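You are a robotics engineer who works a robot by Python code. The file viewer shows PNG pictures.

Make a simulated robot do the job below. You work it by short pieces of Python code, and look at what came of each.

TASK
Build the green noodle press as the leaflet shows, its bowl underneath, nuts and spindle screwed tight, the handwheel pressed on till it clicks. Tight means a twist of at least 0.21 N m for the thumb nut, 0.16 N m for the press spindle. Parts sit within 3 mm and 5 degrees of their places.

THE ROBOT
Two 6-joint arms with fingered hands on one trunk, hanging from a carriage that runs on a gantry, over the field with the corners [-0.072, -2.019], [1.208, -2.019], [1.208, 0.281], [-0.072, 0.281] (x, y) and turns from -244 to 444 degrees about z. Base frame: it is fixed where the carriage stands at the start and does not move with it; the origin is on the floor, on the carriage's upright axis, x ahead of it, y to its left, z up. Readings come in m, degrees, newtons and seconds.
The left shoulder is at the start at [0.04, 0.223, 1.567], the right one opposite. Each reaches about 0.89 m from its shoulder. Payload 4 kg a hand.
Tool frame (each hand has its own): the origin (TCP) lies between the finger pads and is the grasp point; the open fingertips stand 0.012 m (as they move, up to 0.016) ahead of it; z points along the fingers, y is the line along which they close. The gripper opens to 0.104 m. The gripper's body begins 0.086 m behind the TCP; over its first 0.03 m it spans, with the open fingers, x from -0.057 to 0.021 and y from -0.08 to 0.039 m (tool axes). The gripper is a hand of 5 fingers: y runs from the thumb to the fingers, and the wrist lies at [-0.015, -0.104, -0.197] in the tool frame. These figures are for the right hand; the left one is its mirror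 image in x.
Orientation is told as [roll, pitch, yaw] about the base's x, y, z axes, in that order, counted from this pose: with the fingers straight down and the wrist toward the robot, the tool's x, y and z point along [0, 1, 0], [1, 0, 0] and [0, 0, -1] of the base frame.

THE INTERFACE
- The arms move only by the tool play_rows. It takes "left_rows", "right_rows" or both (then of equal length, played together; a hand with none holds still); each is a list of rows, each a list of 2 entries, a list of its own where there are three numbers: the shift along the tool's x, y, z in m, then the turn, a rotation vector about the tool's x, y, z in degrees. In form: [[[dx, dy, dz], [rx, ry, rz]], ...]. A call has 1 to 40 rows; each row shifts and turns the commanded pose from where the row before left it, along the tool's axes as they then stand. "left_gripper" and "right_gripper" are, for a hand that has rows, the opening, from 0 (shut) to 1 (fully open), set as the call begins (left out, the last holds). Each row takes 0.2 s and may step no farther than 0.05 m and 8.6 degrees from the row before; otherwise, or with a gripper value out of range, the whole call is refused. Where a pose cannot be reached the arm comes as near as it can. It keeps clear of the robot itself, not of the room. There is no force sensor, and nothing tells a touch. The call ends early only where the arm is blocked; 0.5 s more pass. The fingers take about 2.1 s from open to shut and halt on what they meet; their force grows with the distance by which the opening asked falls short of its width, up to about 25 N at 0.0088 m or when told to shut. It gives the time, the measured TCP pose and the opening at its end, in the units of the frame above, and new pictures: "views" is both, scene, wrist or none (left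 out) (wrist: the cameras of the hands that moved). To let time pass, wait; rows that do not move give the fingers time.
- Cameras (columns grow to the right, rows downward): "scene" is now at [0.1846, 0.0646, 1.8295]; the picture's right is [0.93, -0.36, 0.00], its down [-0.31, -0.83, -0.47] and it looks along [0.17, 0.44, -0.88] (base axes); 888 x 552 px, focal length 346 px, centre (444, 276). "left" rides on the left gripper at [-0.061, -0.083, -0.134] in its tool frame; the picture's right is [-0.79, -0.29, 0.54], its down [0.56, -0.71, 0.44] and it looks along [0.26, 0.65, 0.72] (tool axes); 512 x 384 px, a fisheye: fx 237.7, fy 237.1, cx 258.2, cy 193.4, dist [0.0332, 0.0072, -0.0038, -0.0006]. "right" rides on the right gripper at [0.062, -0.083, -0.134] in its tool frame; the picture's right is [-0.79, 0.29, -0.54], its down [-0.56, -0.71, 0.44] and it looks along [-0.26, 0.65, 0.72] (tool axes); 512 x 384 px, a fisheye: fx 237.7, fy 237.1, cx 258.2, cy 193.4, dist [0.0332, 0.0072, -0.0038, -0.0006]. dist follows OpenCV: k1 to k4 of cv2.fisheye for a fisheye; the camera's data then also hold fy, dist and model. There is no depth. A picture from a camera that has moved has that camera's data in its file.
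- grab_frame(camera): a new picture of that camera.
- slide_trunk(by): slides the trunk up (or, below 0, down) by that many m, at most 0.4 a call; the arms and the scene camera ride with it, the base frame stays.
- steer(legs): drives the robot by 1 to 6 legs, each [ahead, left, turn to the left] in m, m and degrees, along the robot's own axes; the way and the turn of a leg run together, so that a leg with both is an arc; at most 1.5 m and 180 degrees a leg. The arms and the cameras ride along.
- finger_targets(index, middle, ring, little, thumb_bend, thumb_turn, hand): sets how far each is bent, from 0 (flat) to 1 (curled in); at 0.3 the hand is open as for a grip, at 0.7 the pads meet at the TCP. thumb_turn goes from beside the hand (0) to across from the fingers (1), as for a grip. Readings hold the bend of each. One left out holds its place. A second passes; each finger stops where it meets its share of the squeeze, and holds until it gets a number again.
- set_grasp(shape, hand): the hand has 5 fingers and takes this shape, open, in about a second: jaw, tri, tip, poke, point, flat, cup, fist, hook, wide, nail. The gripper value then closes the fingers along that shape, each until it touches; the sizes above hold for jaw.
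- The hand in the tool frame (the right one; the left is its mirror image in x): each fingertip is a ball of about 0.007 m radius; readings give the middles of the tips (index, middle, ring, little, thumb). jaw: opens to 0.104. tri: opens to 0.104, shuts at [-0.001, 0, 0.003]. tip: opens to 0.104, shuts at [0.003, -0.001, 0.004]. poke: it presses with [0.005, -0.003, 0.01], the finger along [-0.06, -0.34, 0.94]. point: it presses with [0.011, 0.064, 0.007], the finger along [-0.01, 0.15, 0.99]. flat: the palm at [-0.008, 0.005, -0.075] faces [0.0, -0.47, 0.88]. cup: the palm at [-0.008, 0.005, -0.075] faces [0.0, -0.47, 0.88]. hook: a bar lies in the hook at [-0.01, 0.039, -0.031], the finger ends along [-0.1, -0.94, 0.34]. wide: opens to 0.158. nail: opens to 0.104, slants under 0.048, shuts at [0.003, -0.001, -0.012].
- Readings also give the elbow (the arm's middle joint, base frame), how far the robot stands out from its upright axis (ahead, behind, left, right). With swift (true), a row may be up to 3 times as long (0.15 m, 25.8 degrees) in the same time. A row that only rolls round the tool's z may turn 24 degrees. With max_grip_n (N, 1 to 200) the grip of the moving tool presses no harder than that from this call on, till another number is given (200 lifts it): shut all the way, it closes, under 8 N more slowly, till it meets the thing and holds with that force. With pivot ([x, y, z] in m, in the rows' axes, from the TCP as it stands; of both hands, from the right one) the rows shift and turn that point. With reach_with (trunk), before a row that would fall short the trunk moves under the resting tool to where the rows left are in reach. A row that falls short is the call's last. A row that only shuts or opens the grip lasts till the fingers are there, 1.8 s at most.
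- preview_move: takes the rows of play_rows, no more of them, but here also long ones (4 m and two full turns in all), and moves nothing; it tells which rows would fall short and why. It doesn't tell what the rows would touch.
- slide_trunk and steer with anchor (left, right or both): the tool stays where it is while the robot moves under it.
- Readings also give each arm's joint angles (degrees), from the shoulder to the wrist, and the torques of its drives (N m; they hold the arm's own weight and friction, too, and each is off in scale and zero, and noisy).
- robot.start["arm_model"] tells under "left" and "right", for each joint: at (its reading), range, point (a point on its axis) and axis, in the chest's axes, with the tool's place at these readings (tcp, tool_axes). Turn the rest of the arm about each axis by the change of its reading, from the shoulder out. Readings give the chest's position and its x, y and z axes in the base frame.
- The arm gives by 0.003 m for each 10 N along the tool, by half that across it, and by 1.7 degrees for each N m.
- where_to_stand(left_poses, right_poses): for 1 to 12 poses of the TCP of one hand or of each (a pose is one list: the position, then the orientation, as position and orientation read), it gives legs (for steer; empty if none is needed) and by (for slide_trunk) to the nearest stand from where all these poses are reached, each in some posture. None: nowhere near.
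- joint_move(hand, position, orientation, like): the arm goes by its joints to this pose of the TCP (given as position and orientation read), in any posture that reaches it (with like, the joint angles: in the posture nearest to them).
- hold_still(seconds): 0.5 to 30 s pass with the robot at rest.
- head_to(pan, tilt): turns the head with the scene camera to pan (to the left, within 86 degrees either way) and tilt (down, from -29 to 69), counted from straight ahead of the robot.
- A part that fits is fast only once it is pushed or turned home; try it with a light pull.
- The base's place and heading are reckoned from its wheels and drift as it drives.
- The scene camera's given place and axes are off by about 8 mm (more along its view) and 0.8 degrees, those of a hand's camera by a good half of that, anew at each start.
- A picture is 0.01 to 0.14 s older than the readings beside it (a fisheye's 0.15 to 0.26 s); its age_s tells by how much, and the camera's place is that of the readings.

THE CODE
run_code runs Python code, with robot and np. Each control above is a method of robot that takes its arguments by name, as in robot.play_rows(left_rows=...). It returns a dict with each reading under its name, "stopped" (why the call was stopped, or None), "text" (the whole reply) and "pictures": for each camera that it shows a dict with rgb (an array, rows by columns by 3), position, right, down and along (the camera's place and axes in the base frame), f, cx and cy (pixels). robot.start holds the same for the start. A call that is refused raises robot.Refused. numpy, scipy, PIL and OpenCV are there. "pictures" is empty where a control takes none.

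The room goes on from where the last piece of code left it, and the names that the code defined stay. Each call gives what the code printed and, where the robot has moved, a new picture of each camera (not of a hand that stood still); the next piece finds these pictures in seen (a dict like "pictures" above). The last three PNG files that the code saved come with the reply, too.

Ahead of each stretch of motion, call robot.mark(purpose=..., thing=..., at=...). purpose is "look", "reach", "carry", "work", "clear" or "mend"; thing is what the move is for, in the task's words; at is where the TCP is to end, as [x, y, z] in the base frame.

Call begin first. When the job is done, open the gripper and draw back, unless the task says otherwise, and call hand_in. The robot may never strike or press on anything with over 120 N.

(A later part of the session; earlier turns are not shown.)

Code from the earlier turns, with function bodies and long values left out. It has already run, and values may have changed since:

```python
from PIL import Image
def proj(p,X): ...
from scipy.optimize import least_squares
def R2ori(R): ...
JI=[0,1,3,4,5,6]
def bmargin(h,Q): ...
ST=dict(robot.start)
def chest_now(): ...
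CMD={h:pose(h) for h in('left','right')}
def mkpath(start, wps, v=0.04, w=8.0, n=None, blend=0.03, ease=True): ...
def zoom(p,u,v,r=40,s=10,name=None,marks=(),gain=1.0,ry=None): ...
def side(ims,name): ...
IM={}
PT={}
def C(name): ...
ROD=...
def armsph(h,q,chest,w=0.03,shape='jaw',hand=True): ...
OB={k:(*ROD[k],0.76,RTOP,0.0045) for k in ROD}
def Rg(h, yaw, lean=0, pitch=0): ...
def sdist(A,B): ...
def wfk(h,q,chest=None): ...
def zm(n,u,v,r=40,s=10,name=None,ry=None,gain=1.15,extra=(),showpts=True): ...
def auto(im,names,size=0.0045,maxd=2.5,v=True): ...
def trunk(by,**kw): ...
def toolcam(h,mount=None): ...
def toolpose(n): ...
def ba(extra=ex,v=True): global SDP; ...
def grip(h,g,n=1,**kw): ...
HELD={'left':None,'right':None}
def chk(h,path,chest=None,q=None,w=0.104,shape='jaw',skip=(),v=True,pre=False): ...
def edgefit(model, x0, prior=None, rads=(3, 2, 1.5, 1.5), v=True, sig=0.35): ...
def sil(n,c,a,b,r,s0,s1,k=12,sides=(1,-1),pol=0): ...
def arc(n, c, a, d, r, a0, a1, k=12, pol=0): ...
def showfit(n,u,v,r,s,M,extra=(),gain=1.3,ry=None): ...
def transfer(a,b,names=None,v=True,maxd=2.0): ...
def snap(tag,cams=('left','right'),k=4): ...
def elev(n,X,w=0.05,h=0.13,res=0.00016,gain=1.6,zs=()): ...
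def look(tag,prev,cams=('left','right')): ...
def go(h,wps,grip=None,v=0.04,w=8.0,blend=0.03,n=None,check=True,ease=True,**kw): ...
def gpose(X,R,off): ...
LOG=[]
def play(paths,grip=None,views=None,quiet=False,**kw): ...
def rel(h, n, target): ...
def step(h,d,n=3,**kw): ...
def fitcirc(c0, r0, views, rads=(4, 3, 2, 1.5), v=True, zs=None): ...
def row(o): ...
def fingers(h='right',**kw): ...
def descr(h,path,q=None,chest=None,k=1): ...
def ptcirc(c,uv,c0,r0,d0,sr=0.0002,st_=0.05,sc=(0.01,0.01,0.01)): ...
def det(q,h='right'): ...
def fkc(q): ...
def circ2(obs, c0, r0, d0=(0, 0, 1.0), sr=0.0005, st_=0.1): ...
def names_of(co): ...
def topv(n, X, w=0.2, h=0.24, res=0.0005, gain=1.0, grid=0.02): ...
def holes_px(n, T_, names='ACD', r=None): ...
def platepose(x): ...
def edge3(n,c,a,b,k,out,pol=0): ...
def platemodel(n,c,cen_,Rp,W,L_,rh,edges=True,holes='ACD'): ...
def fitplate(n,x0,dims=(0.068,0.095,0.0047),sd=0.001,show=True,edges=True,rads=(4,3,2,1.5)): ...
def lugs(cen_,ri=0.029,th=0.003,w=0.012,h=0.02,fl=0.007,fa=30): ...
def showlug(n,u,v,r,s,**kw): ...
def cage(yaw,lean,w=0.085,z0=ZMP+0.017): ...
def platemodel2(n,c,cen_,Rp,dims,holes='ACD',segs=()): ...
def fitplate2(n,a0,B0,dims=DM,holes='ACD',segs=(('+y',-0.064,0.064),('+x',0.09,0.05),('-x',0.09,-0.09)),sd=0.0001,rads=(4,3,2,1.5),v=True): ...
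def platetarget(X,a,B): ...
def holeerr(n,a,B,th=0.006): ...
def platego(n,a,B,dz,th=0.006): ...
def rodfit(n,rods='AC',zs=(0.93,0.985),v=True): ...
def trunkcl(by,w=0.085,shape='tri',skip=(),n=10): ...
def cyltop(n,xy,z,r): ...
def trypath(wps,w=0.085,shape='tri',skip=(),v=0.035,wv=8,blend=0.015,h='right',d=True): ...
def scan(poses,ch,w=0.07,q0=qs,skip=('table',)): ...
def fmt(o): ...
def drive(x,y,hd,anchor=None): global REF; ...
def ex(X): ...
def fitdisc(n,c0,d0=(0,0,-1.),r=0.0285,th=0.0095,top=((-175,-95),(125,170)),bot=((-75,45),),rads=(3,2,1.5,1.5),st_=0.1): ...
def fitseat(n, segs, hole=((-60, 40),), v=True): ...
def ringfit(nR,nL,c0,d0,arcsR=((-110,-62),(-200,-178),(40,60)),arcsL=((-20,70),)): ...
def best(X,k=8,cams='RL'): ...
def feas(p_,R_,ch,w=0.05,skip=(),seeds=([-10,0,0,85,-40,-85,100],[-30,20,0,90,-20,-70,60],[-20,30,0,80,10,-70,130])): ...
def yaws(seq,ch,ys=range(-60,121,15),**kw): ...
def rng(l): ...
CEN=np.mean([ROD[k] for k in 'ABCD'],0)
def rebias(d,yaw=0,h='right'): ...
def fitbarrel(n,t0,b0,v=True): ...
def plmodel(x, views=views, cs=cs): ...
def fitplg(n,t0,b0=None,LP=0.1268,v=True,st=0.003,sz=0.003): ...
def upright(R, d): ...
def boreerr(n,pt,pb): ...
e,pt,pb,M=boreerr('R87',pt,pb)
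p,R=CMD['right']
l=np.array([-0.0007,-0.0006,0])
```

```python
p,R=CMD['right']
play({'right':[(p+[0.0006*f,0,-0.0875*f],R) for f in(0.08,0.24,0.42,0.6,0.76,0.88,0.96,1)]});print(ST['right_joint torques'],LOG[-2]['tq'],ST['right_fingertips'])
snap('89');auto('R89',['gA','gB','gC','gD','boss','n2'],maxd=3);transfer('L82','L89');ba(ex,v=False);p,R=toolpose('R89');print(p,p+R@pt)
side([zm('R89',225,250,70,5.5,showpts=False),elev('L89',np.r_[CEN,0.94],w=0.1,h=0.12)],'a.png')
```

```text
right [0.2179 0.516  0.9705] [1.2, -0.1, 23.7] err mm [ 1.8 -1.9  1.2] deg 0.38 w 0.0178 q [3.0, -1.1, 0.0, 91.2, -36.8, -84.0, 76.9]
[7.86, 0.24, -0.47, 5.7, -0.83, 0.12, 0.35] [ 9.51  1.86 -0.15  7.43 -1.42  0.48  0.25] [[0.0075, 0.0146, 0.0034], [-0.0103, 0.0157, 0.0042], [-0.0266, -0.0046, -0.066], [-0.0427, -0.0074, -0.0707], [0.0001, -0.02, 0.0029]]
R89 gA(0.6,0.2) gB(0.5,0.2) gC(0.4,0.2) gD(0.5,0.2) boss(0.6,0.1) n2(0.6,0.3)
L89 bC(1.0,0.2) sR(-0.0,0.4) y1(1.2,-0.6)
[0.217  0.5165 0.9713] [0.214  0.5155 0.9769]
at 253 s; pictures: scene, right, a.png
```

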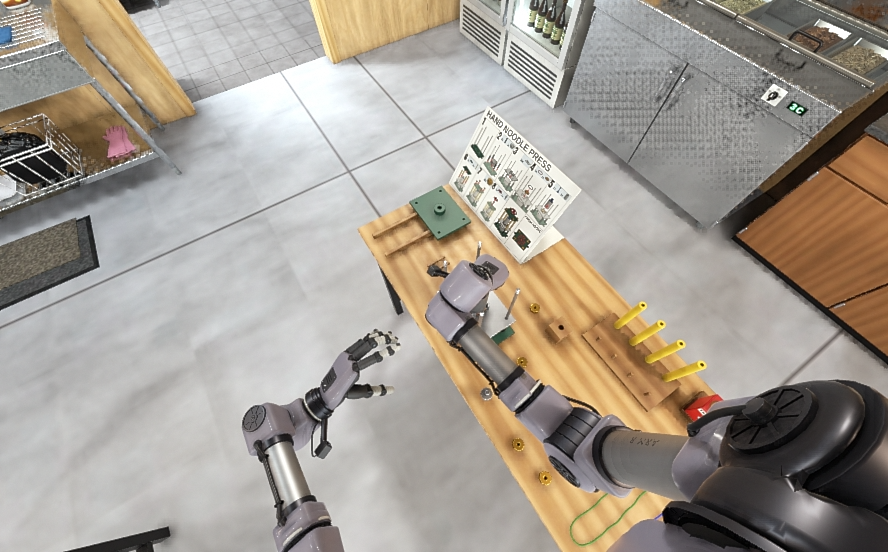

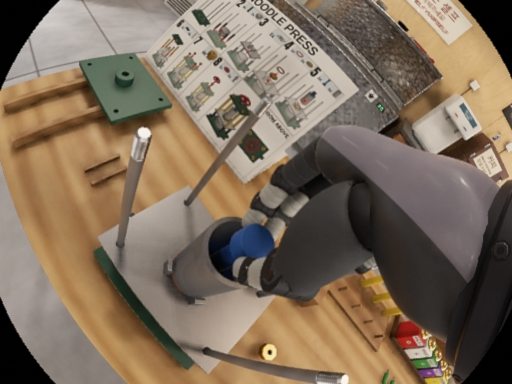

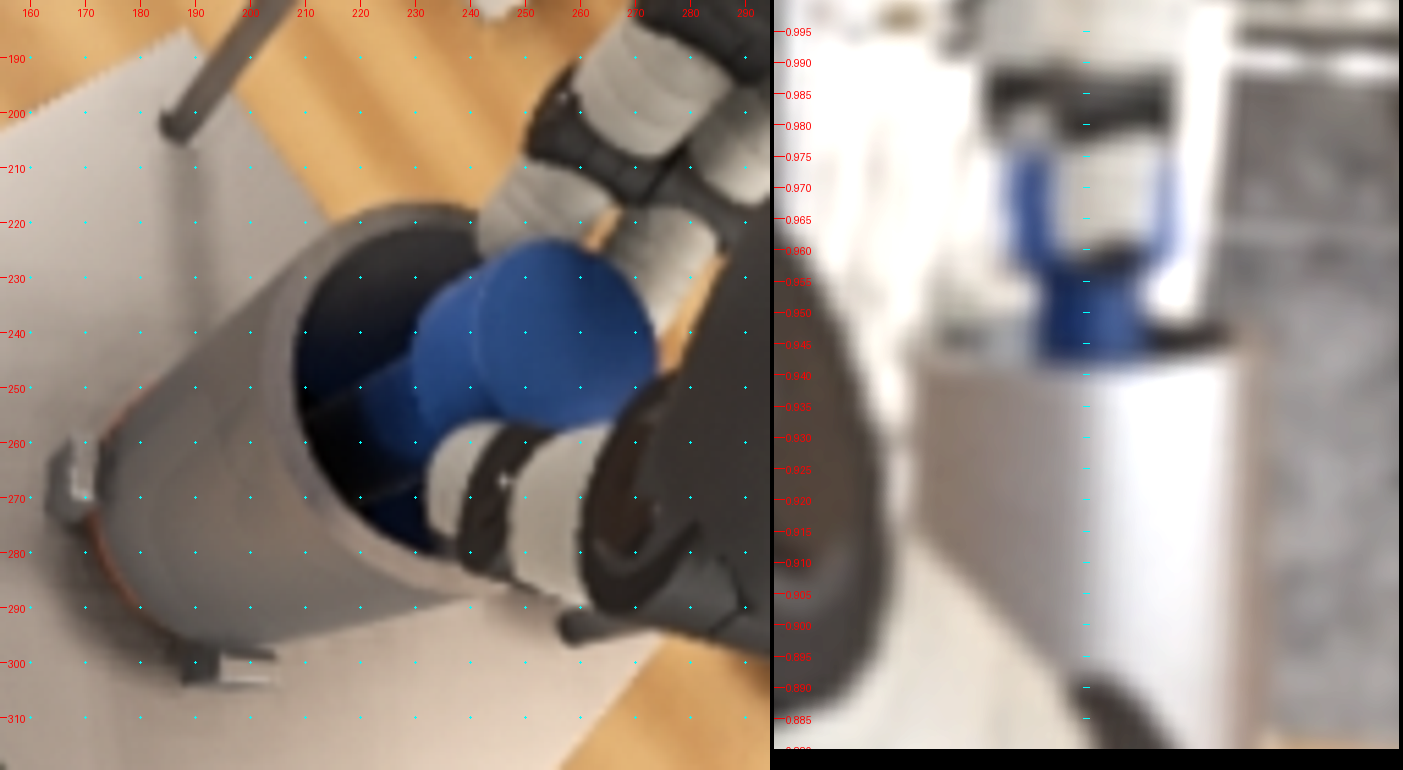

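```python
step('right',[0.003,0.001,-0.002],2);print(ST['right_joint torques'],ST['right_fingertips'])
look('90','89');p,R=toolpose('R90');print(p,p+R@pt)
side([elev('L89',np.r_[CEN,0.96],w=0.08,h=0.06,res=0.0001),elev('L90',np.r_[CEN,0.96],w=0.08,h=0.06,res=0.0001)],'a.png')
```

```text
right [0.2192 0.5192 0.9704] [1.2, 0.0, 23.7] err mm [0.1 0.3 3.1] deg 0.44 w 0.0176 q [3.2, -0.6, 0.0, 90.9, -36.2, -83.9, 77.0]
[7.74, 1.5, -0.44, 4.43, -0.71, 0.15, 0.32] [[0.0075, 0.0146, 0.0034], [-0.0099, 0.0138, 0.003], [-0.0266, -0.0046, -0.066], [-0.0427, -0.0074, -0.0707], [0.0001, -0.02, 0.0029]]
[0.2194 0.5188 0.9709] [0.2164 0.5178 0.9766]
at 254 s; pictures: scene, a.png
```

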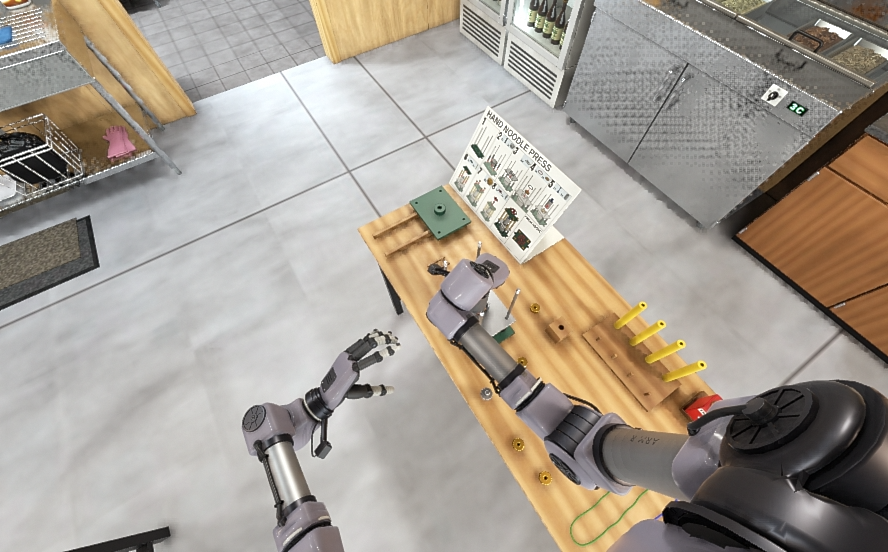

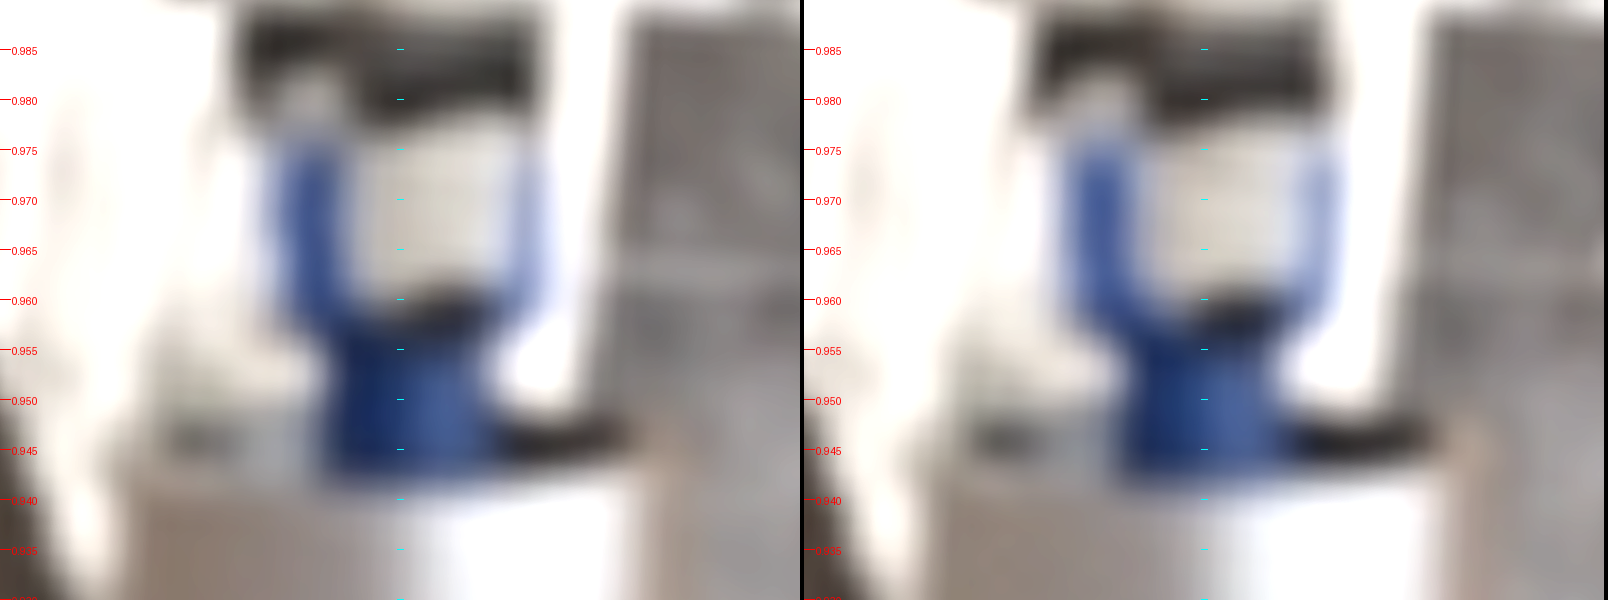

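```python
OB['plunger']=(CEN[0],CEN[1],0.85,0.977,0.014);HELD['right']=None
chS=np.array(chest_now());chS[2]=1.62
qL0=np.array(ST['left_joint angles']);tcL=toolcam('left')
def lcam(q,ch):
    a,B=wfk('left',q,ch)[:2];c=dict(tcL);c.update(position=a+B@tcL['position'],right=B@tcL['right'],down=B@tcL['down'],along=B@tcL['along']);return c,a,B
# right arm poses that the left must keep clear of
Rs=[]
for k,yaw in(('A',65),('C',30),('C',60),('A',100),('D',30)):
    for z in(1.17,0.98):
        q=feas((*ROD[k],z),Rg('right',yaw),chS);print(k,yaw,z,None if q is None else q.round())
        if q is not None: Rs.append(armsph('right',q,chS,0.04,'tri'))
Rs=np.vstack(Rs);TG=np.array([np.r_[ROD[k],z] for k in 'ABCD' for z in(0.99,1.07)])
def res(x):
    q=qL0.copy();q[JI]=x;c,a,B=lcam(q,chS);uv=proj(c,TG);S=armsph('left',q,chS,0.104,'jaw')
    d=np.linalg.norm(np.r_[CEN,1.02]-c['position']);dd=sdist(S,Rs)
    return np.r_[np.maximum(0,325-uv[:,0])*0.5,np.maximum(0,uv[:,0]-470)*0.5,np.maximum(0,110-uv[:,1])*0.5,np.maximum(0,uv[:,1]-320)*0.5,(d-0.28)*60,(c['position'][2]-1.04)*120,max(0,0.07-dd)*500,(x-qL0[JI])*0.06,max(0,12-bmargin('left',q[None])[0]),max(0,30-q[3])*0.5,max(0,-5+q[1]*0)*0,max(0,S[:,0].max()-0.04)*300]
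s=least_squares(res,qL0[JI],x_scale=5);qL=qL0.copy();qL[JI]=s.x;c,a,B=lcam(qL,chS)
print(qL.round(),qL0.round(),c['position'],a,R2ori(B),proj(c,TG).round().tolist(),sdist(armsph('left',qL,chS,0.104,'jaw'),Rs))
```

```text
A 65 1.17 [-14.  -7.   0. 122. -26. -76.  30.]
A 65 0.98 [-14.  -3.   0.  84. -34. -43.  52.]
C 30 1.17 [ 17.  -6.   0.  84. -40. -88.  67.]
C 30 0.98 [ 21.  -3.   0.  42. -46. -58.  94.]
C 60 1.17 [ 11.  -1.   0.  95. -25. -77.  39.]
C 60 0.98 [ 13.  -0.   0.  55. -35. -43.  60.]
A 100 1.17 [-18.  11.   0. 128.   7. -72.   7.]
A 100 0.98 [-16.   5.   0.  92.   5. -39.  -0.]
D 30 1.17 [ 14.   9.   0.  87. -26. -88.  66.]
D 30 0.98 [ 19.   6.   0.  44. -36. -54.  88.]
[  17.  -13.    0.   30.  110.  -43. -108.] [ 20.  -8.   0.  55.  90. -91. -75.] [-0.0804  0.3375  1.0506] [-0.0207  0.4771  0.9787] [-41.0319 -31.8417  83.3523] [[438.0, 188.0], [442.0, 110.0], [466.0, 177.0], [470.0, 117.0], [342.0, 167.0], [342.0, 113.0], [382.0, 162.0], [383.0, 115.0]] 0.06992259941832893
at 254 s; pictures: none, as the robot has not moved
```

```python
robot.mark(purpose='clear',thing='plunger',at=[0.219,0.518,1.11])
p,R=CMD['right'];play({'right':[(p+[0,0,0.002],R)]*2},{'right':0.42})
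trunk(0.135)
snap('91');auto('R91',['gA','gB','gC','gD','boss','n2'],maxd=3);ba(ex,v=False)
print([OB['y%d'%i] for i in(1,2,3,4)],[PT['y%d'%i] for i in(1,2,3,4)])
for yaw in(0,10,20):
    print(yaw,[None if q is None else np.delete(q,2).round().tolist() for q in [feas((0.557,y,z),Rg('right',yaw),np.array(chest_now())) for y,z in((0.266,0.893),(0.266,0.98),(0.146,0.893),(0.086,0.893),(0.086,0.98))]])
side([zm('R91',190,270,70,5.5,showpts=False),zm('L91',290,310,70,5.5)],'a.png')
```

```text
right [0.2191 0.5184 0.9674] [1.2, 0.1, 23.8] err mm [-0.  -0.5 -1.9] deg 0.47 w 0.0235 q [3.2, -0.7, 0.0, 90.5, -36.2, -83.8, 77.1]
trunk [-0.0682, 0.0215, 1.6159] 0.13439999999999985
left [-0.057   0.4426  1.1463] [-50.2, -50.6, 44.4] err mm [ 0.7 -0.   0.2] deg 0.23 w 0.1037 q [19.8, -8.2, 0.0, 55.3, 90.2, -90.9, -75.2]
right [0.218  0.5176 1.1022] [1.2, 0.1, 23.8] err mm [-1.1 -1.3 -2.1] deg 0.47 w 0.0438 q [3.1, -0.7, 0.0, 90.5, -36.3, -83.7, 77.1]
R91 gA(-0.0,-0.5) gB(-0.1,-0.3) gC(-0.1,-0.1) gD(-0.1,-0.2) boss(0.0,-0.2) n2(0.1,-0.1)
[(np.float64(0.5558547354474509), np.float64(0.26787685557413293), np.float64(0.7455996467980736), np.float64(0.9079142723223943), 0.0095), (np.float64(0.5557977440615116), np.float64(0.20789558201311903), np.float64(0.7455996467980736), np.float64(0.9079954244041443), 0.0095), (np.float64(0.5559015200740579), np.float64(0.14785035492848073), np.float64(0.7455996467980736), np.float64(0.9079650573857592), 0.0095), (np.float64(0.5558086245947949), np.float64(0.08788794629876538), np.float64(0.7455996467980736), np.float64(0.9079519330727559), 0.0095)] [array([0.5569, 0.2658, 0.906 ]), array([0.5566, 0.2057, 0.9061]), array([0.5567, 0.1457, 0.9061]), array([0.5565, 0.0858, 0.9061])]
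0 [[-15.0, 28.0, 43.0, -14.0, -37.0, 117.0], [-33.0, 38.0, 75.0, -1.0, -55.0, 118.0], [-32.0, 28.0, 51.0, -20.0, -32.0, 131.0], [-38.0, 27.0, 49.0, -28.0, -27.0, 141.0], [-58.0, 37.0, 79.0, -15.0, -40.0, 142.0]]
10 [[-17.0, 29.0, 43.0, -19.0, -30.0, 114.0], [-36.0, 39.0, 75.0, -5.0, -47.0, 115.0], [-34.0, 29.0, 47.0, -32.0, -24.0, 135.0], [-39.0, 28.0, 44.0, -48.0, -18.0, 154.0], [-59.0, 37.0, 75.0, -26.0, -33.0, 144.0]]
20 [[-19.0, 30.0, 41.0, -26.0, -21.0, 115.0], [-38.0, 40.0, 74.0, -9.0, -39.0, 112.0], None, None, [-61.0, 38.0, 71.0, -42.0, -25.0, 153.0]]
at 257 s; pictures: scene, right, left, a.png
```

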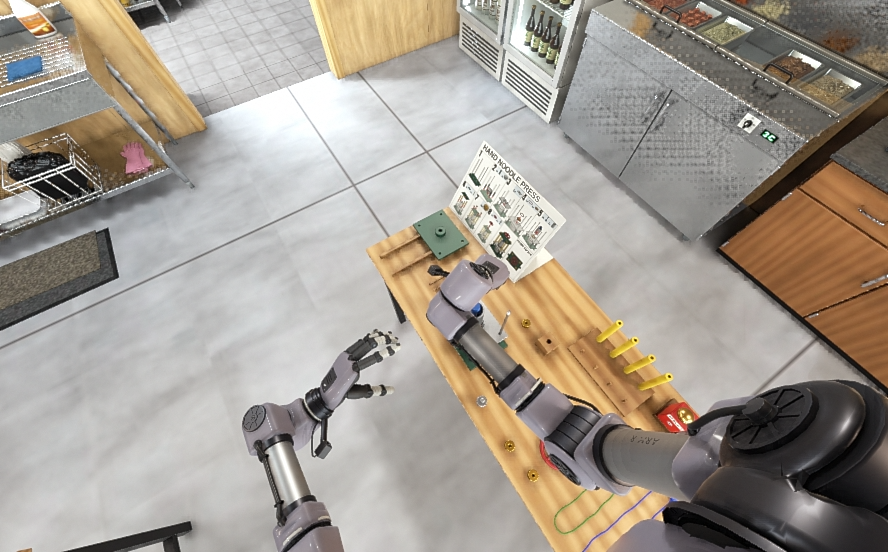

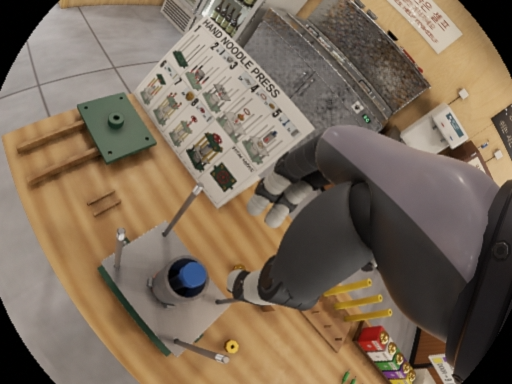

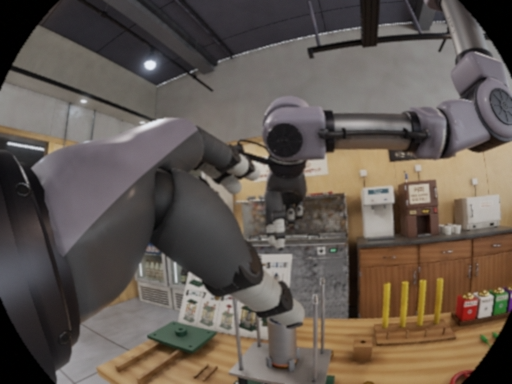

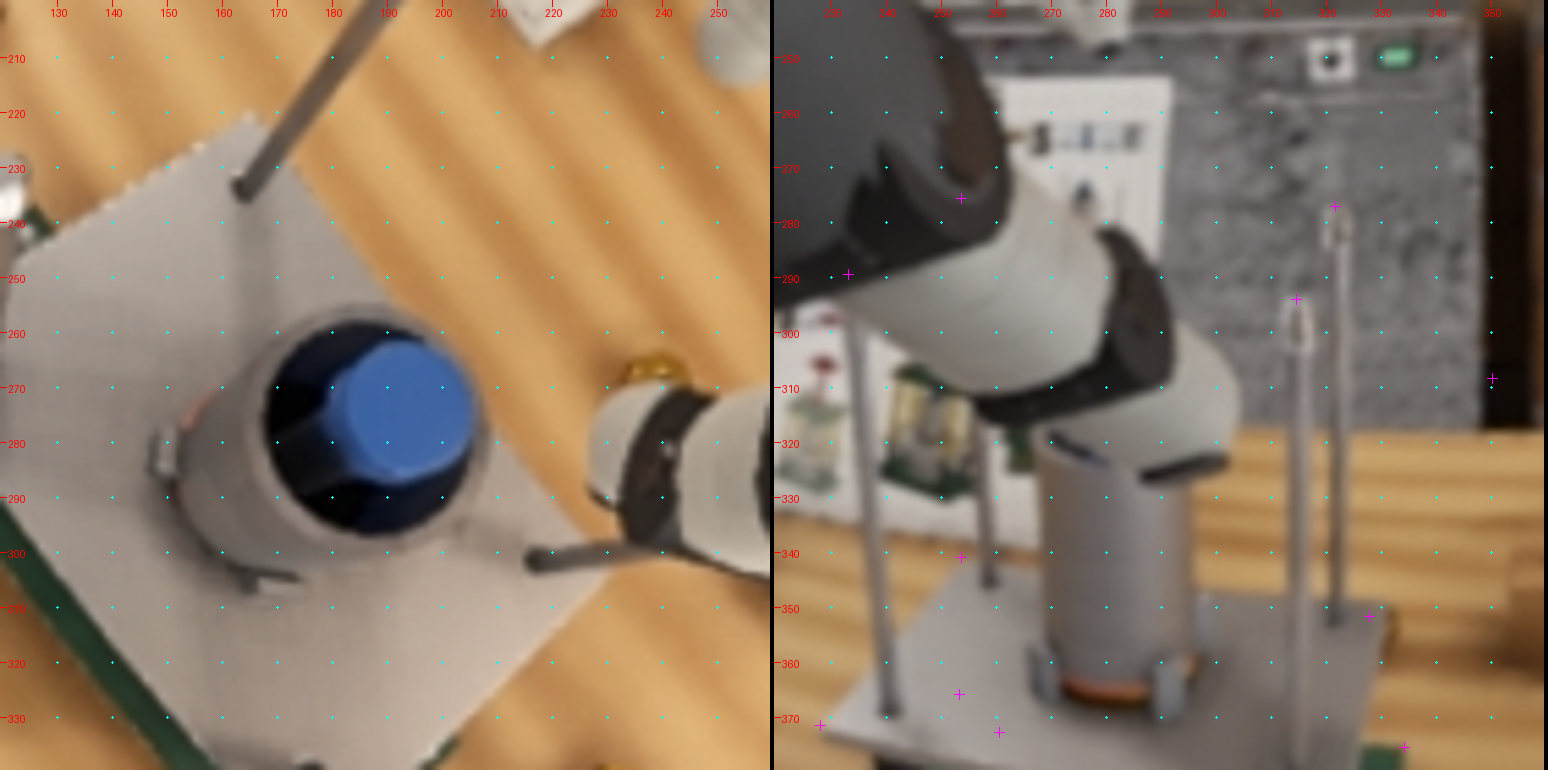

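```python
xk,M=fitcirc(np.r_[CEN,0.975],0.0135,[('R91',100,260)],rads=(2,1.5),zs=0.0003);xb,M2=fitcirc(np.r_[CEN,0.945],0.0251,[('R91',-110,110,1)],rads=(2,1.5),zs=0.0003)
for i in(1,2,3,4): OB['y%d'%i]=(*PT['y%d'%i][:2],0.745,0.907,0.01)
SOFF=np.array([-0.002,0.0005,-0.010]);RY=Rg('right',0)
def reachsleeve(k,yaw,mids,tag):
    R_=Rg('right',yaw);tg=gpose(PT[k]+[0,0,0.038],R_,SOFF)
    path=trypath(mids+[(tg[0]+[-0.01,0.005,0.035],R_),tg],w=0.045,v=0.045,d=False)
    c=chk('right',path,w=0.045,shape='tri',v=False,pre=True);assert c['ok'] and c['cl']>0.012 and c['step']<20
    robot.mark(purpose='reach',thing='yellow sleeve',at=[float(v) for v in gpose(PT[k],R_,SOFF)[0]])
    play({'right':path},{'right':0.42},max_grip_n=200);snap(tag)
reachsleeve('y1',0,[(np.array([0.36,0.43,1.085]),Rg('right',14))],'92')
auto('R92',['n1','blk'],maxd=3);ba(ex,v=False)
side([zm('R92',256,192,190,2.05,ry=190),zm('R92',215,255,45,8.6)],'a.png')
```

```text
fit mm [217.38 516.34 975.    13.96] sd [0.4  0.19 0.3  0.29] rms 0.6
fit mm [217.36 516.27 945.    24.78] sd [0.23 0.13 0.3  0.14] rms 0.22
chk right n 14 err 0.0000 margin 24 step 9 clear 0.024 y1 row 13 end [-24.  32.   0.  61.  -7. -47. 116.]  | every row is in reach
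92:D 83:B 66:B 66:B 83:B 104:B 132:B 148:y1 111:y1 79:y1 57:y1 34:y1 25:y1 23:y1
right [0.554  0.2639 0.9329] [-0.5, 0.2, 0.1] err mm [-2.4 -3.9 -1.1] deg 0.55 w 0.0438 q [-24.4, 32.1, 0.0, 61.1, -6.8, -47.7, 115.3]
R92 blk(0.9,-1.3)
at 260 s; pictures: scene, right, a.png
```

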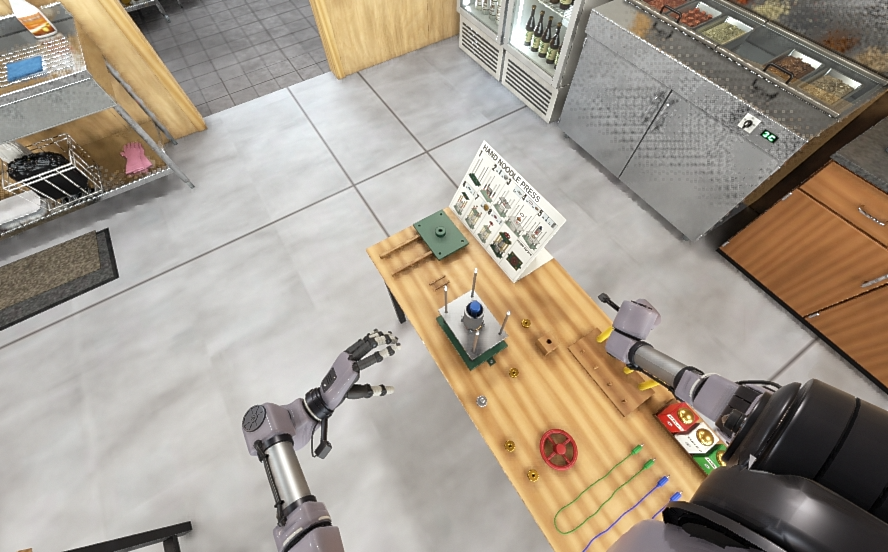

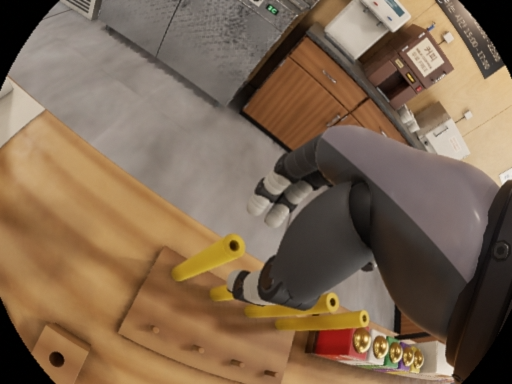

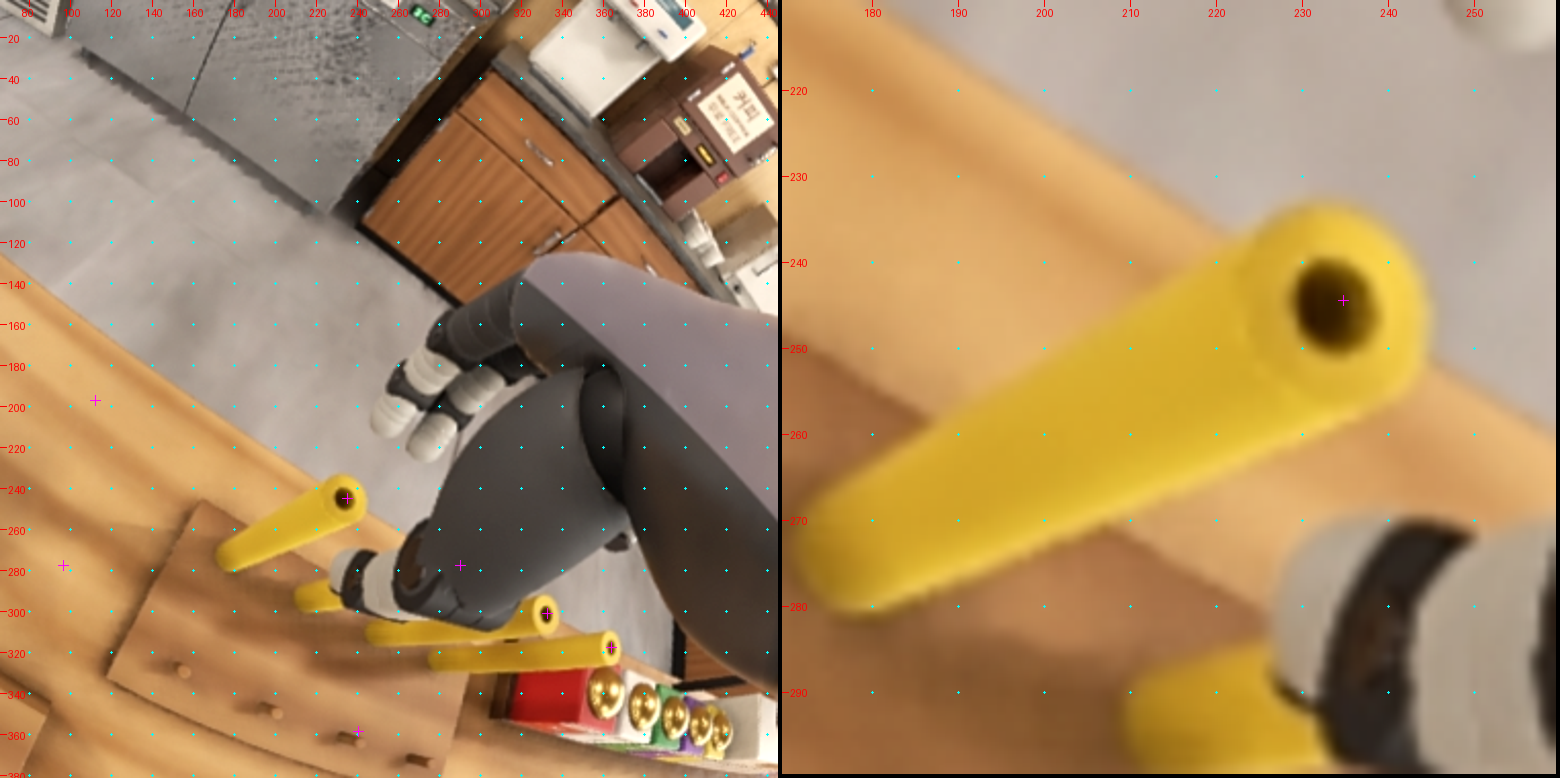

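```python
LS=0.155
def fitslv(n,t0,b0=None,v=True,sz=0.001,st=0.003,L_=None,s1=0.45):
    L_=L_ or LS;tc=toolcam('right');b0=t0+[0,0,L_] if b0 is None else b0
    def parts(x):
        t=x[:3];d=np.r_[x[3:5]-t[:2],0];d[2]=np.sqrt(L_**2-d@d);return t,t+d
    def model(x):
        t,b=parts(x);return arc(n,tc,t,t-b,0.0045,0,340,18,pol=1)+sil(n,tc,b,t,x[5],0.02,0.8,16,(1,))+sil(n,tc,b,t,x[5],0.02,s1+0.2,12,(-1,))+arc(n,tc,b,t-b,x[5],-80,80,12)
    x=edgefit(model,np.r_[t0,b0[:2],0.01],prior=lambda y:np.r_[(y[:3]-t0)/[st,st,sz],(y[5]-0.01)/0.0003],rads=(4,3,2,1.5),v=v);return (*parts(x),model(x))
def grabsleeve(k,tag,others=()):
    n='R'+tag;auto(n,[k]+list(others),maxd=4);ba(ex,v=False);R_=Rg('right',R2ori(CMD['right'][1])[2])
    tg=rel('right',n,gpose(PT[k],R_,SOFF))
    go('right',[(tg[0]+[0,0,0.022],tg[1]),tg],v=0.016,blend=0.006)
    snap(tag+'a',cams=('right',));t,b,M=fitslv(n+'a',SOFF.copy());print(t,b,ST['right_fingertips']);showfit(n+'a',225,255,55,7,M).save('b.png');return t,b
st_,sb_=grabsleeve('y1','92',('y3','y4'))
p,R=toolpose('R92');xb,M=fitcirc(np.r_[PT['y1'][:2],0.751],0.01,[('R92',-80,80)],rads=(2,1.5));print(PT['y1'])
```

```text
R92 y1(-1.7,0.9) y3(-0.2,0.9) y4(0.1,0.7)
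right [0.558  0.271  0.8959] [0.0, 0.0, -0.3] err mm [-1.3 -1.5 -0.1] deg 0.50 w 0.0438 q [-14.3, 28.4, 0.0, 43.1, -13.1, -38.4, 116.0]
fit mm [-4.58 -1.12 -9.23 -4.24 -1.07 10.21] sd [0.44 0.54 0.81 0.29 0.36 0.1 ] rms 0.48
[-0.0046 -0.0011 -0.0092] [-0.0042 -0.0011  0.1458] [[0.0083, 0.0295, 0.0037], [-0.0102, 0.0293, 0.0041], [-0.0258, -0.0081, -0.056], [-0.042, -0.0101, -0.0626], [-0.0005, -0.0307, 0.0026]]
fit mm [  45972.61  -31076.42 -167982.78    5398.3 ] sd [262.75 186.92 104.16 202.19] rms 0.16
[0.5567 0.266  0.9062]
at 261 s; pictures: scene, right, b.png
```

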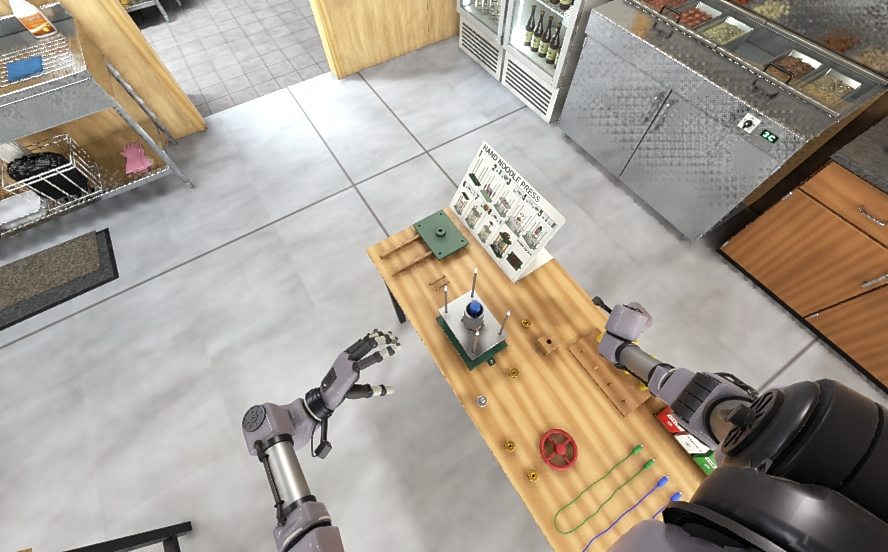

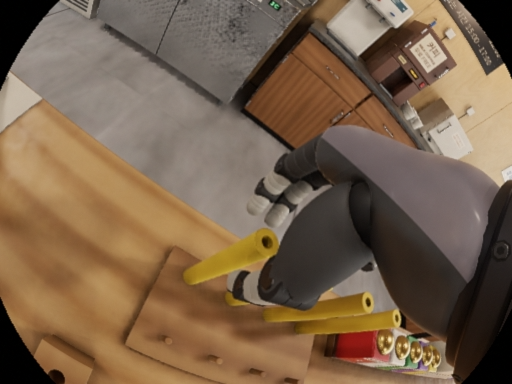

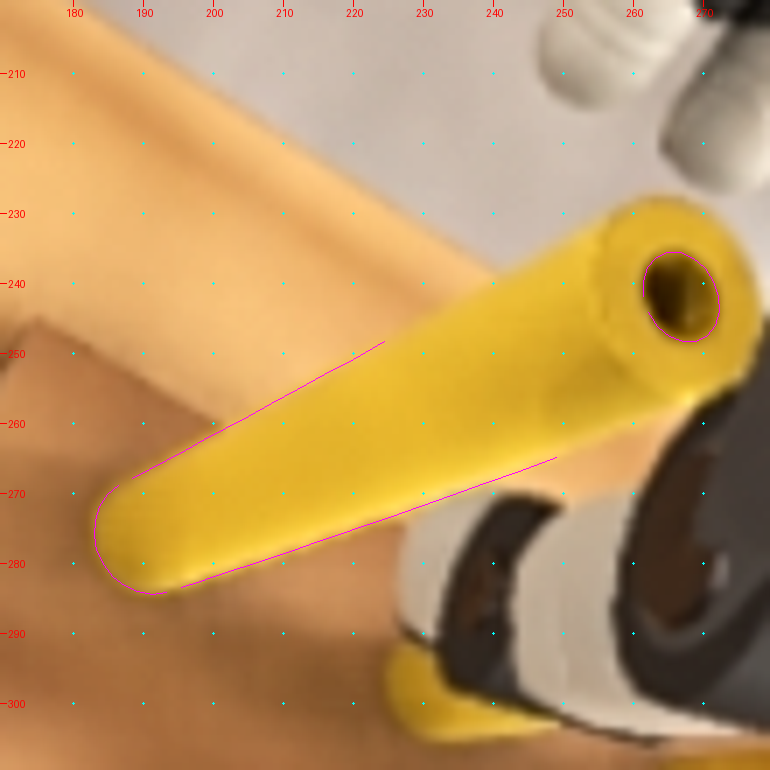

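```python
def fitslv(n,t0,b0=None,v=True,sz=0.001,st=0.003,L_=None):
    L_=L_ or LS;tc=toolcam('right');b0=t0+[0,0,L_] if b0 is None else b0
    def parts(x):
        t=x[:3];d=np.r_[x[3:5]-t[:2],0];d[2]=np.sqrt(L_**2-d@d);return t,t+d
    def model(x):
        t,b=parts(x);return arc(n,tc,t,t-b,0.0045,0,340,18,pol=1)+sil(n,tc,b,t,x[5],0.02,0.6,14,(1,))+sil(n,tc,b,t,x[5],0.02,0.8,16,(-1,))+arc(n,tc,b,t-b,x[5],-80,80,12)
    x=edgefit(model,np.r_[t0,b0[:2],0.01],prior=lambda y:np.r_[(y[:3]-t0)/[st,st,sz],(y[5]-0.01)/0.0003],rads=(5,4,3,2,1.5),v=v);return (*parts(x),model(x))
def liftsleeve(k,t,tag,rod,up=0.075):
    p,R=CMD['right'];d=R@((t-[-0.0015,-0.001,0])*[1,1,0])
    if np.linalg.norm(d)>0.0012: play({'right':[(p+d,R)]},{'right':0.3},quiet=True)
    grip('right',0.0,n=1,max_grip_n=8)
    robot.mark(purpose='carry',thing='yellow sleeve',at=[float(ROD[rod][0]),float(ROD[rod][1]),0.983])
    p,R=CMD['right'];play({'right':[(p+[0,0,up*f],R) for f in(0.08,0.3,0.62,0.9,1)]});print(ST['right_fingertips'],ST['right_grip_width'])
    OB[k]=(*PT[k][:2],0.745,0.79,0.005)
    snap(tag,cams=('right',));t,b,M=fitslv('R'+tag,np.array([-0.0015,-0.001,t[2]]),sz=0.0005);print(t,b)
    side([showfit('R'+tag,225,255,55,7,M),zoom(IM['R'+tag],185,285,55,7)],'b.png');return t,b
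st_,sb_=liftsleeve('y1',st_,'93','D')
```

```text
w 0.015 tips [[0.0066, 0.0142, 0.0039], [-0.0105, 0.0116, 0.0034], [-0.0259, -0.0072, -0.0552], [-0.0424, -0.0096, -0.0608], [0.0004, -0.0183, 0.0033]] bend [0.65, 0.66, 0.95, 0.96, 0.63, 1.0] t 263.4
right [0.5583 0.2643 0.9711] [0.0, -0.1, -0.4] err mm [-0.9 -5.1  0.1] deg 0.51 w 0.0142 q [-30.9, 36.9, 0.0, 72.5, -2.2, -54.0, 117.6]
[[0.0074, 0.0115, 0.0043], [-0.0096, 0.0124, 0.0026], [-0.0275, -0.0054, -0.0663], [-0.0429, -0.0077, -0.0701], [0.0, -0.0149, 0.0034]] 0.0142
fit mm [-2.63  1.14 -9.28 -0.47 -1.71 10.17] sd [0.25 0.33 0.47 0.22 0.28 0.09] rms 0.38
[-0.0026  0.0011 -0.0093] [-0.0005 -0.0017  0.1457]
at 265 s; pictures: scene, right, b.png
```

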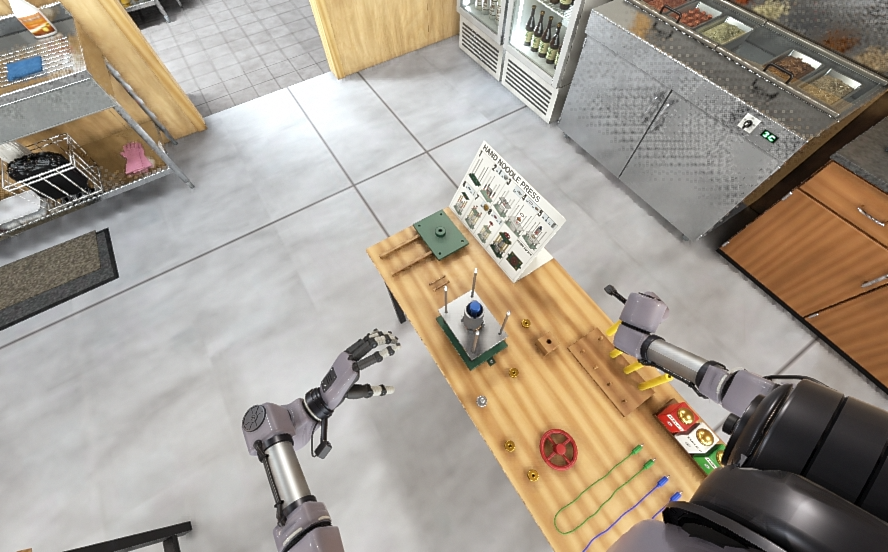

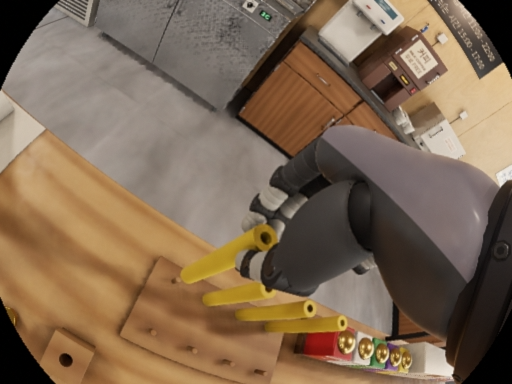

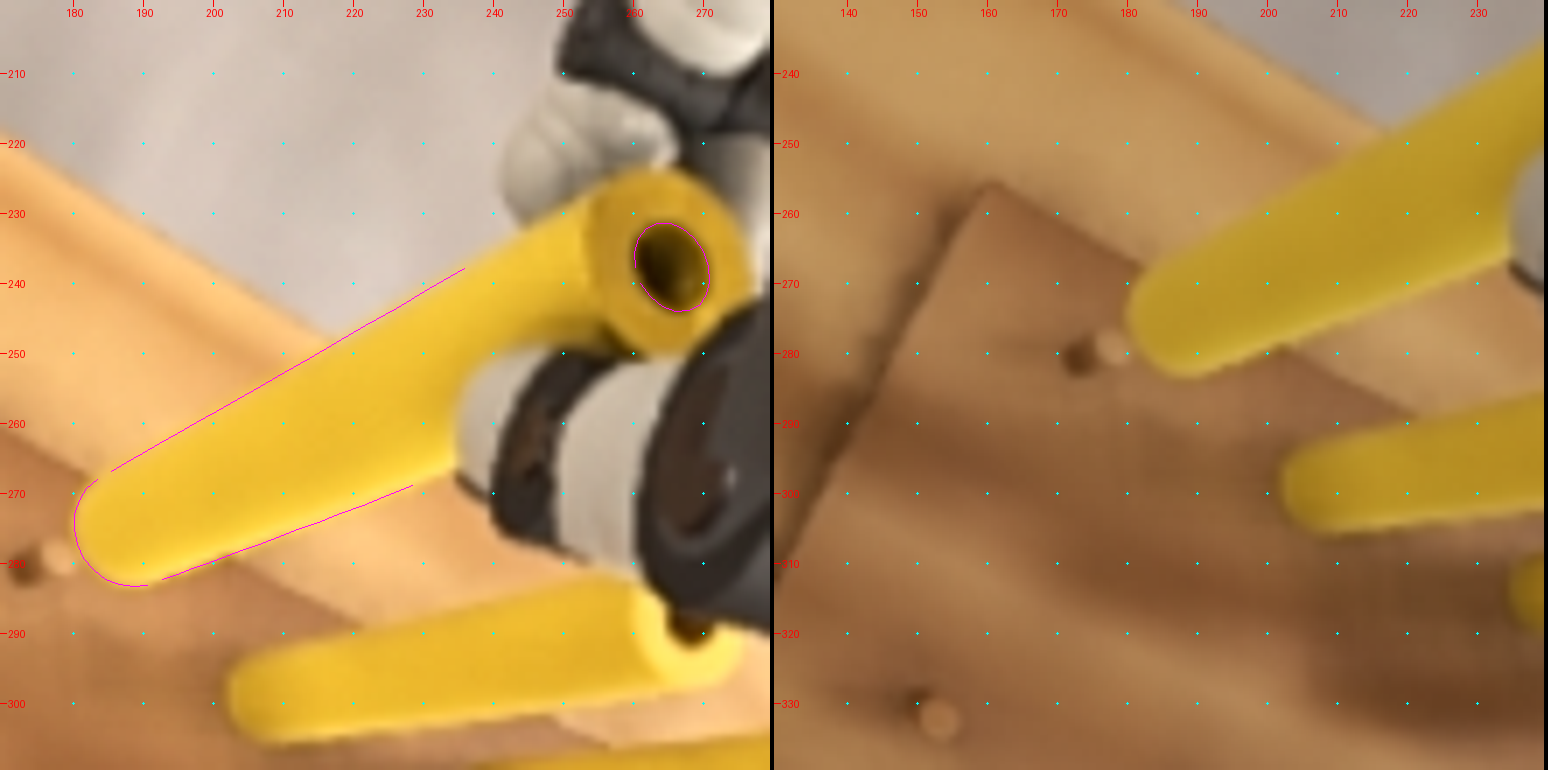

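```python
def carrysleeve(rod,yaw,t,b,mids,tag,dz=0.014,run=True):
    HELD['right']=np.array([[*(b+(t-b)*f),0.011] for f in np.linspace(0.07,0.9,14)])
    R_=upright(Rg('right',yaw),b-t);tg=gpose(PT['t'+rod]+[0,0,dz],R_,b)
    d=CMD['right'][0]-tg[0];d[2]=0;d/=np.linalg.norm(d)
    path=trypath(mids+[(tg[0]+d*0.045+[0,0,0.012],R_),tg],w=0.02,v=0.042,d=False)
    c=chk('right',mkpath(CMD['right'],path,0.01,3,blend=0,ease=False)[1:],w=0.02,shape='tri',v=False);print('fine',c['cl'],'step',c['step'])
    c2=chk('right',path,w=0.02,shape='tri',v=False,pre=True);assert c2['ok'] and c['cl']>0.008 and c2['step']<20
    if run:
        play({'right':path});snap(tag);auto('R'+tag,['gA','gB','gC','gD','boss'],maxd=3);ba(ex,v=False)
carrysleeve('D',20,st_,sb_,[(np.array([0.45,0.40,1.10]),Rg('right',10))],'94')
side([zm('R94',200,200,150,2.6),zm('R94',180,275,30,13)],'a.png')
```

```text
chk right n 15 err 0.0000 margin 18 step 6 clear 0.082 y2 row 0 end [ 18.   7.   0.  84. -31. -94.  73.] held 0.015 D row 14 | every row is in reach
81:y2 108:y2 145:y2 183:y2 193:B 178:B 160:B 148:B 146:B 154:B 162:D 163:D 155:D 151:D 150:D
fine 0.014984636454894128 step 3.61373459713559
right [0.266  0.5954 1.1775] [-1.1, -0.6, 20.0] err mm [ 0.   2.4 -1.8] deg 0.55 w 0.0142 q [18.8, 6.8, 0.0, 83.2, -30.5, -93.7, 73.2]
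R94 gA(-0.2,-0.7) gB(-0.1,-0.8) gC(-0.1,-0.8) gD(-0.1,-0.6) boss(-0.1,-0.6)
at 268 s; pictures: scene, right, a.png
```

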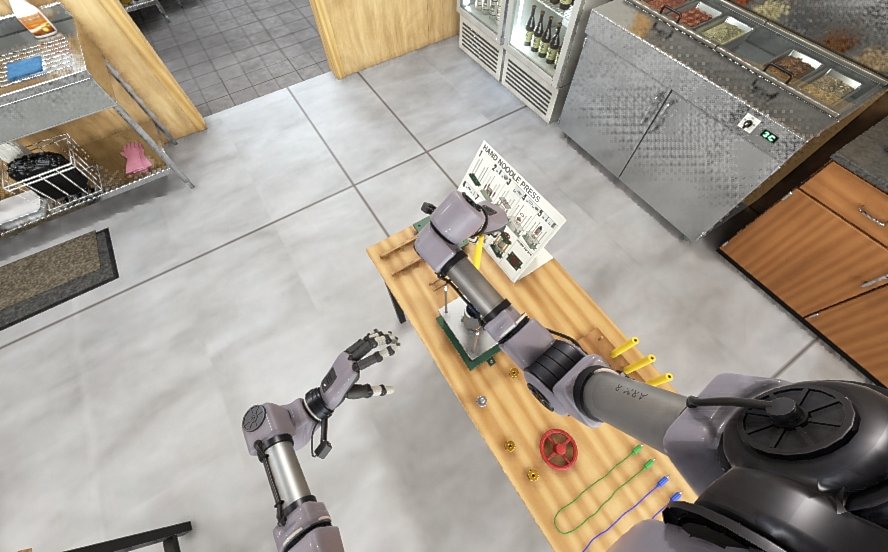

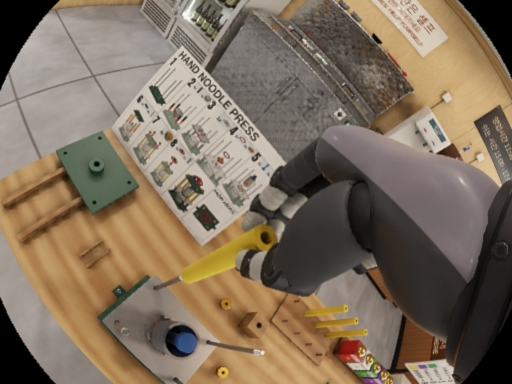

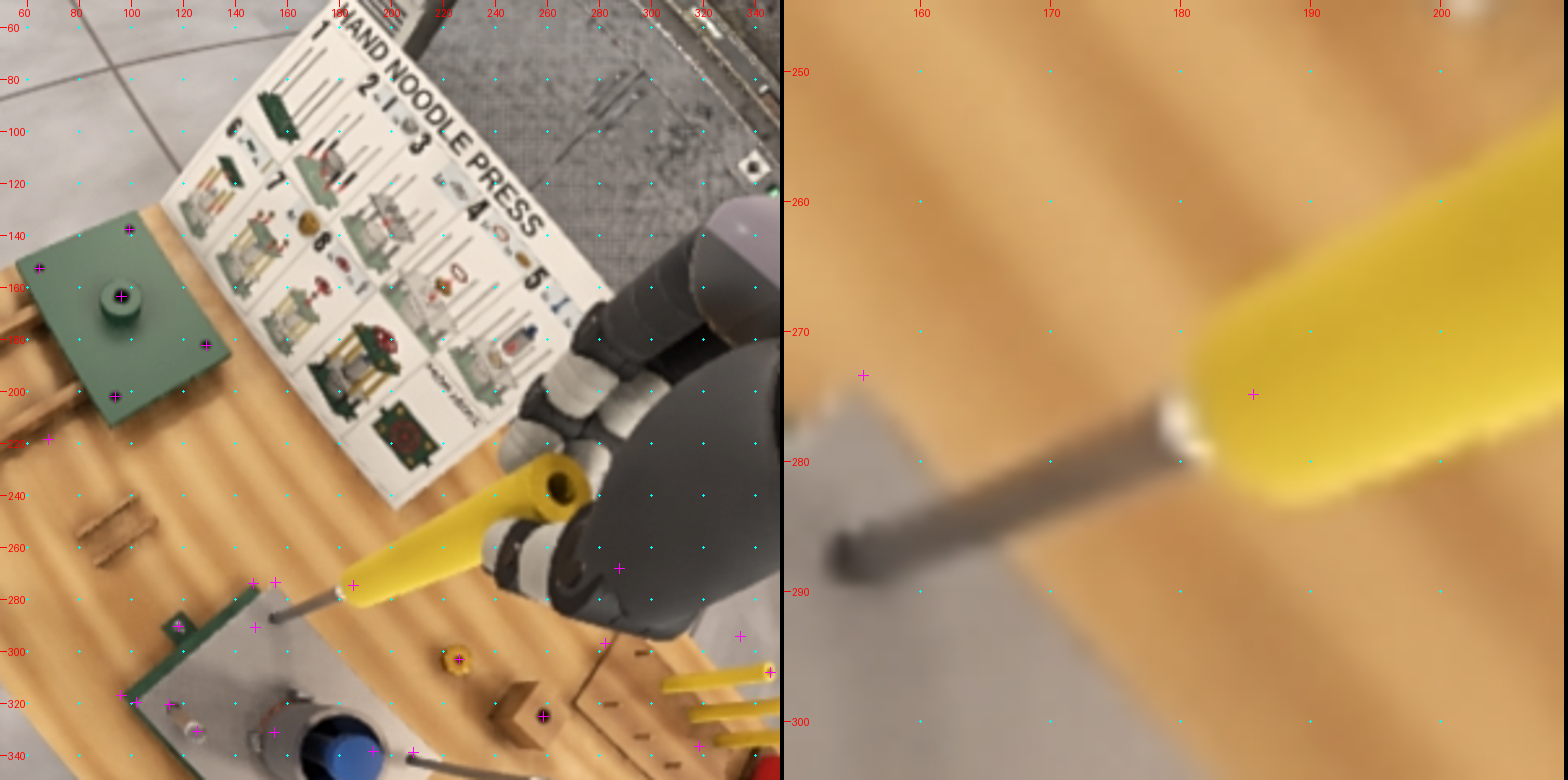

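```python
import inspect
Image.fromarray(IM['R94']['rgb']).resize((1024,768),Image.BICUBIC).save('a.png')
Image.fromarray(IM['L94']['rgb']).resize((1024,768),Image.BICUBIC).save('b.png')
```

```text
at 268 s; pictures: a.png, b.png
```

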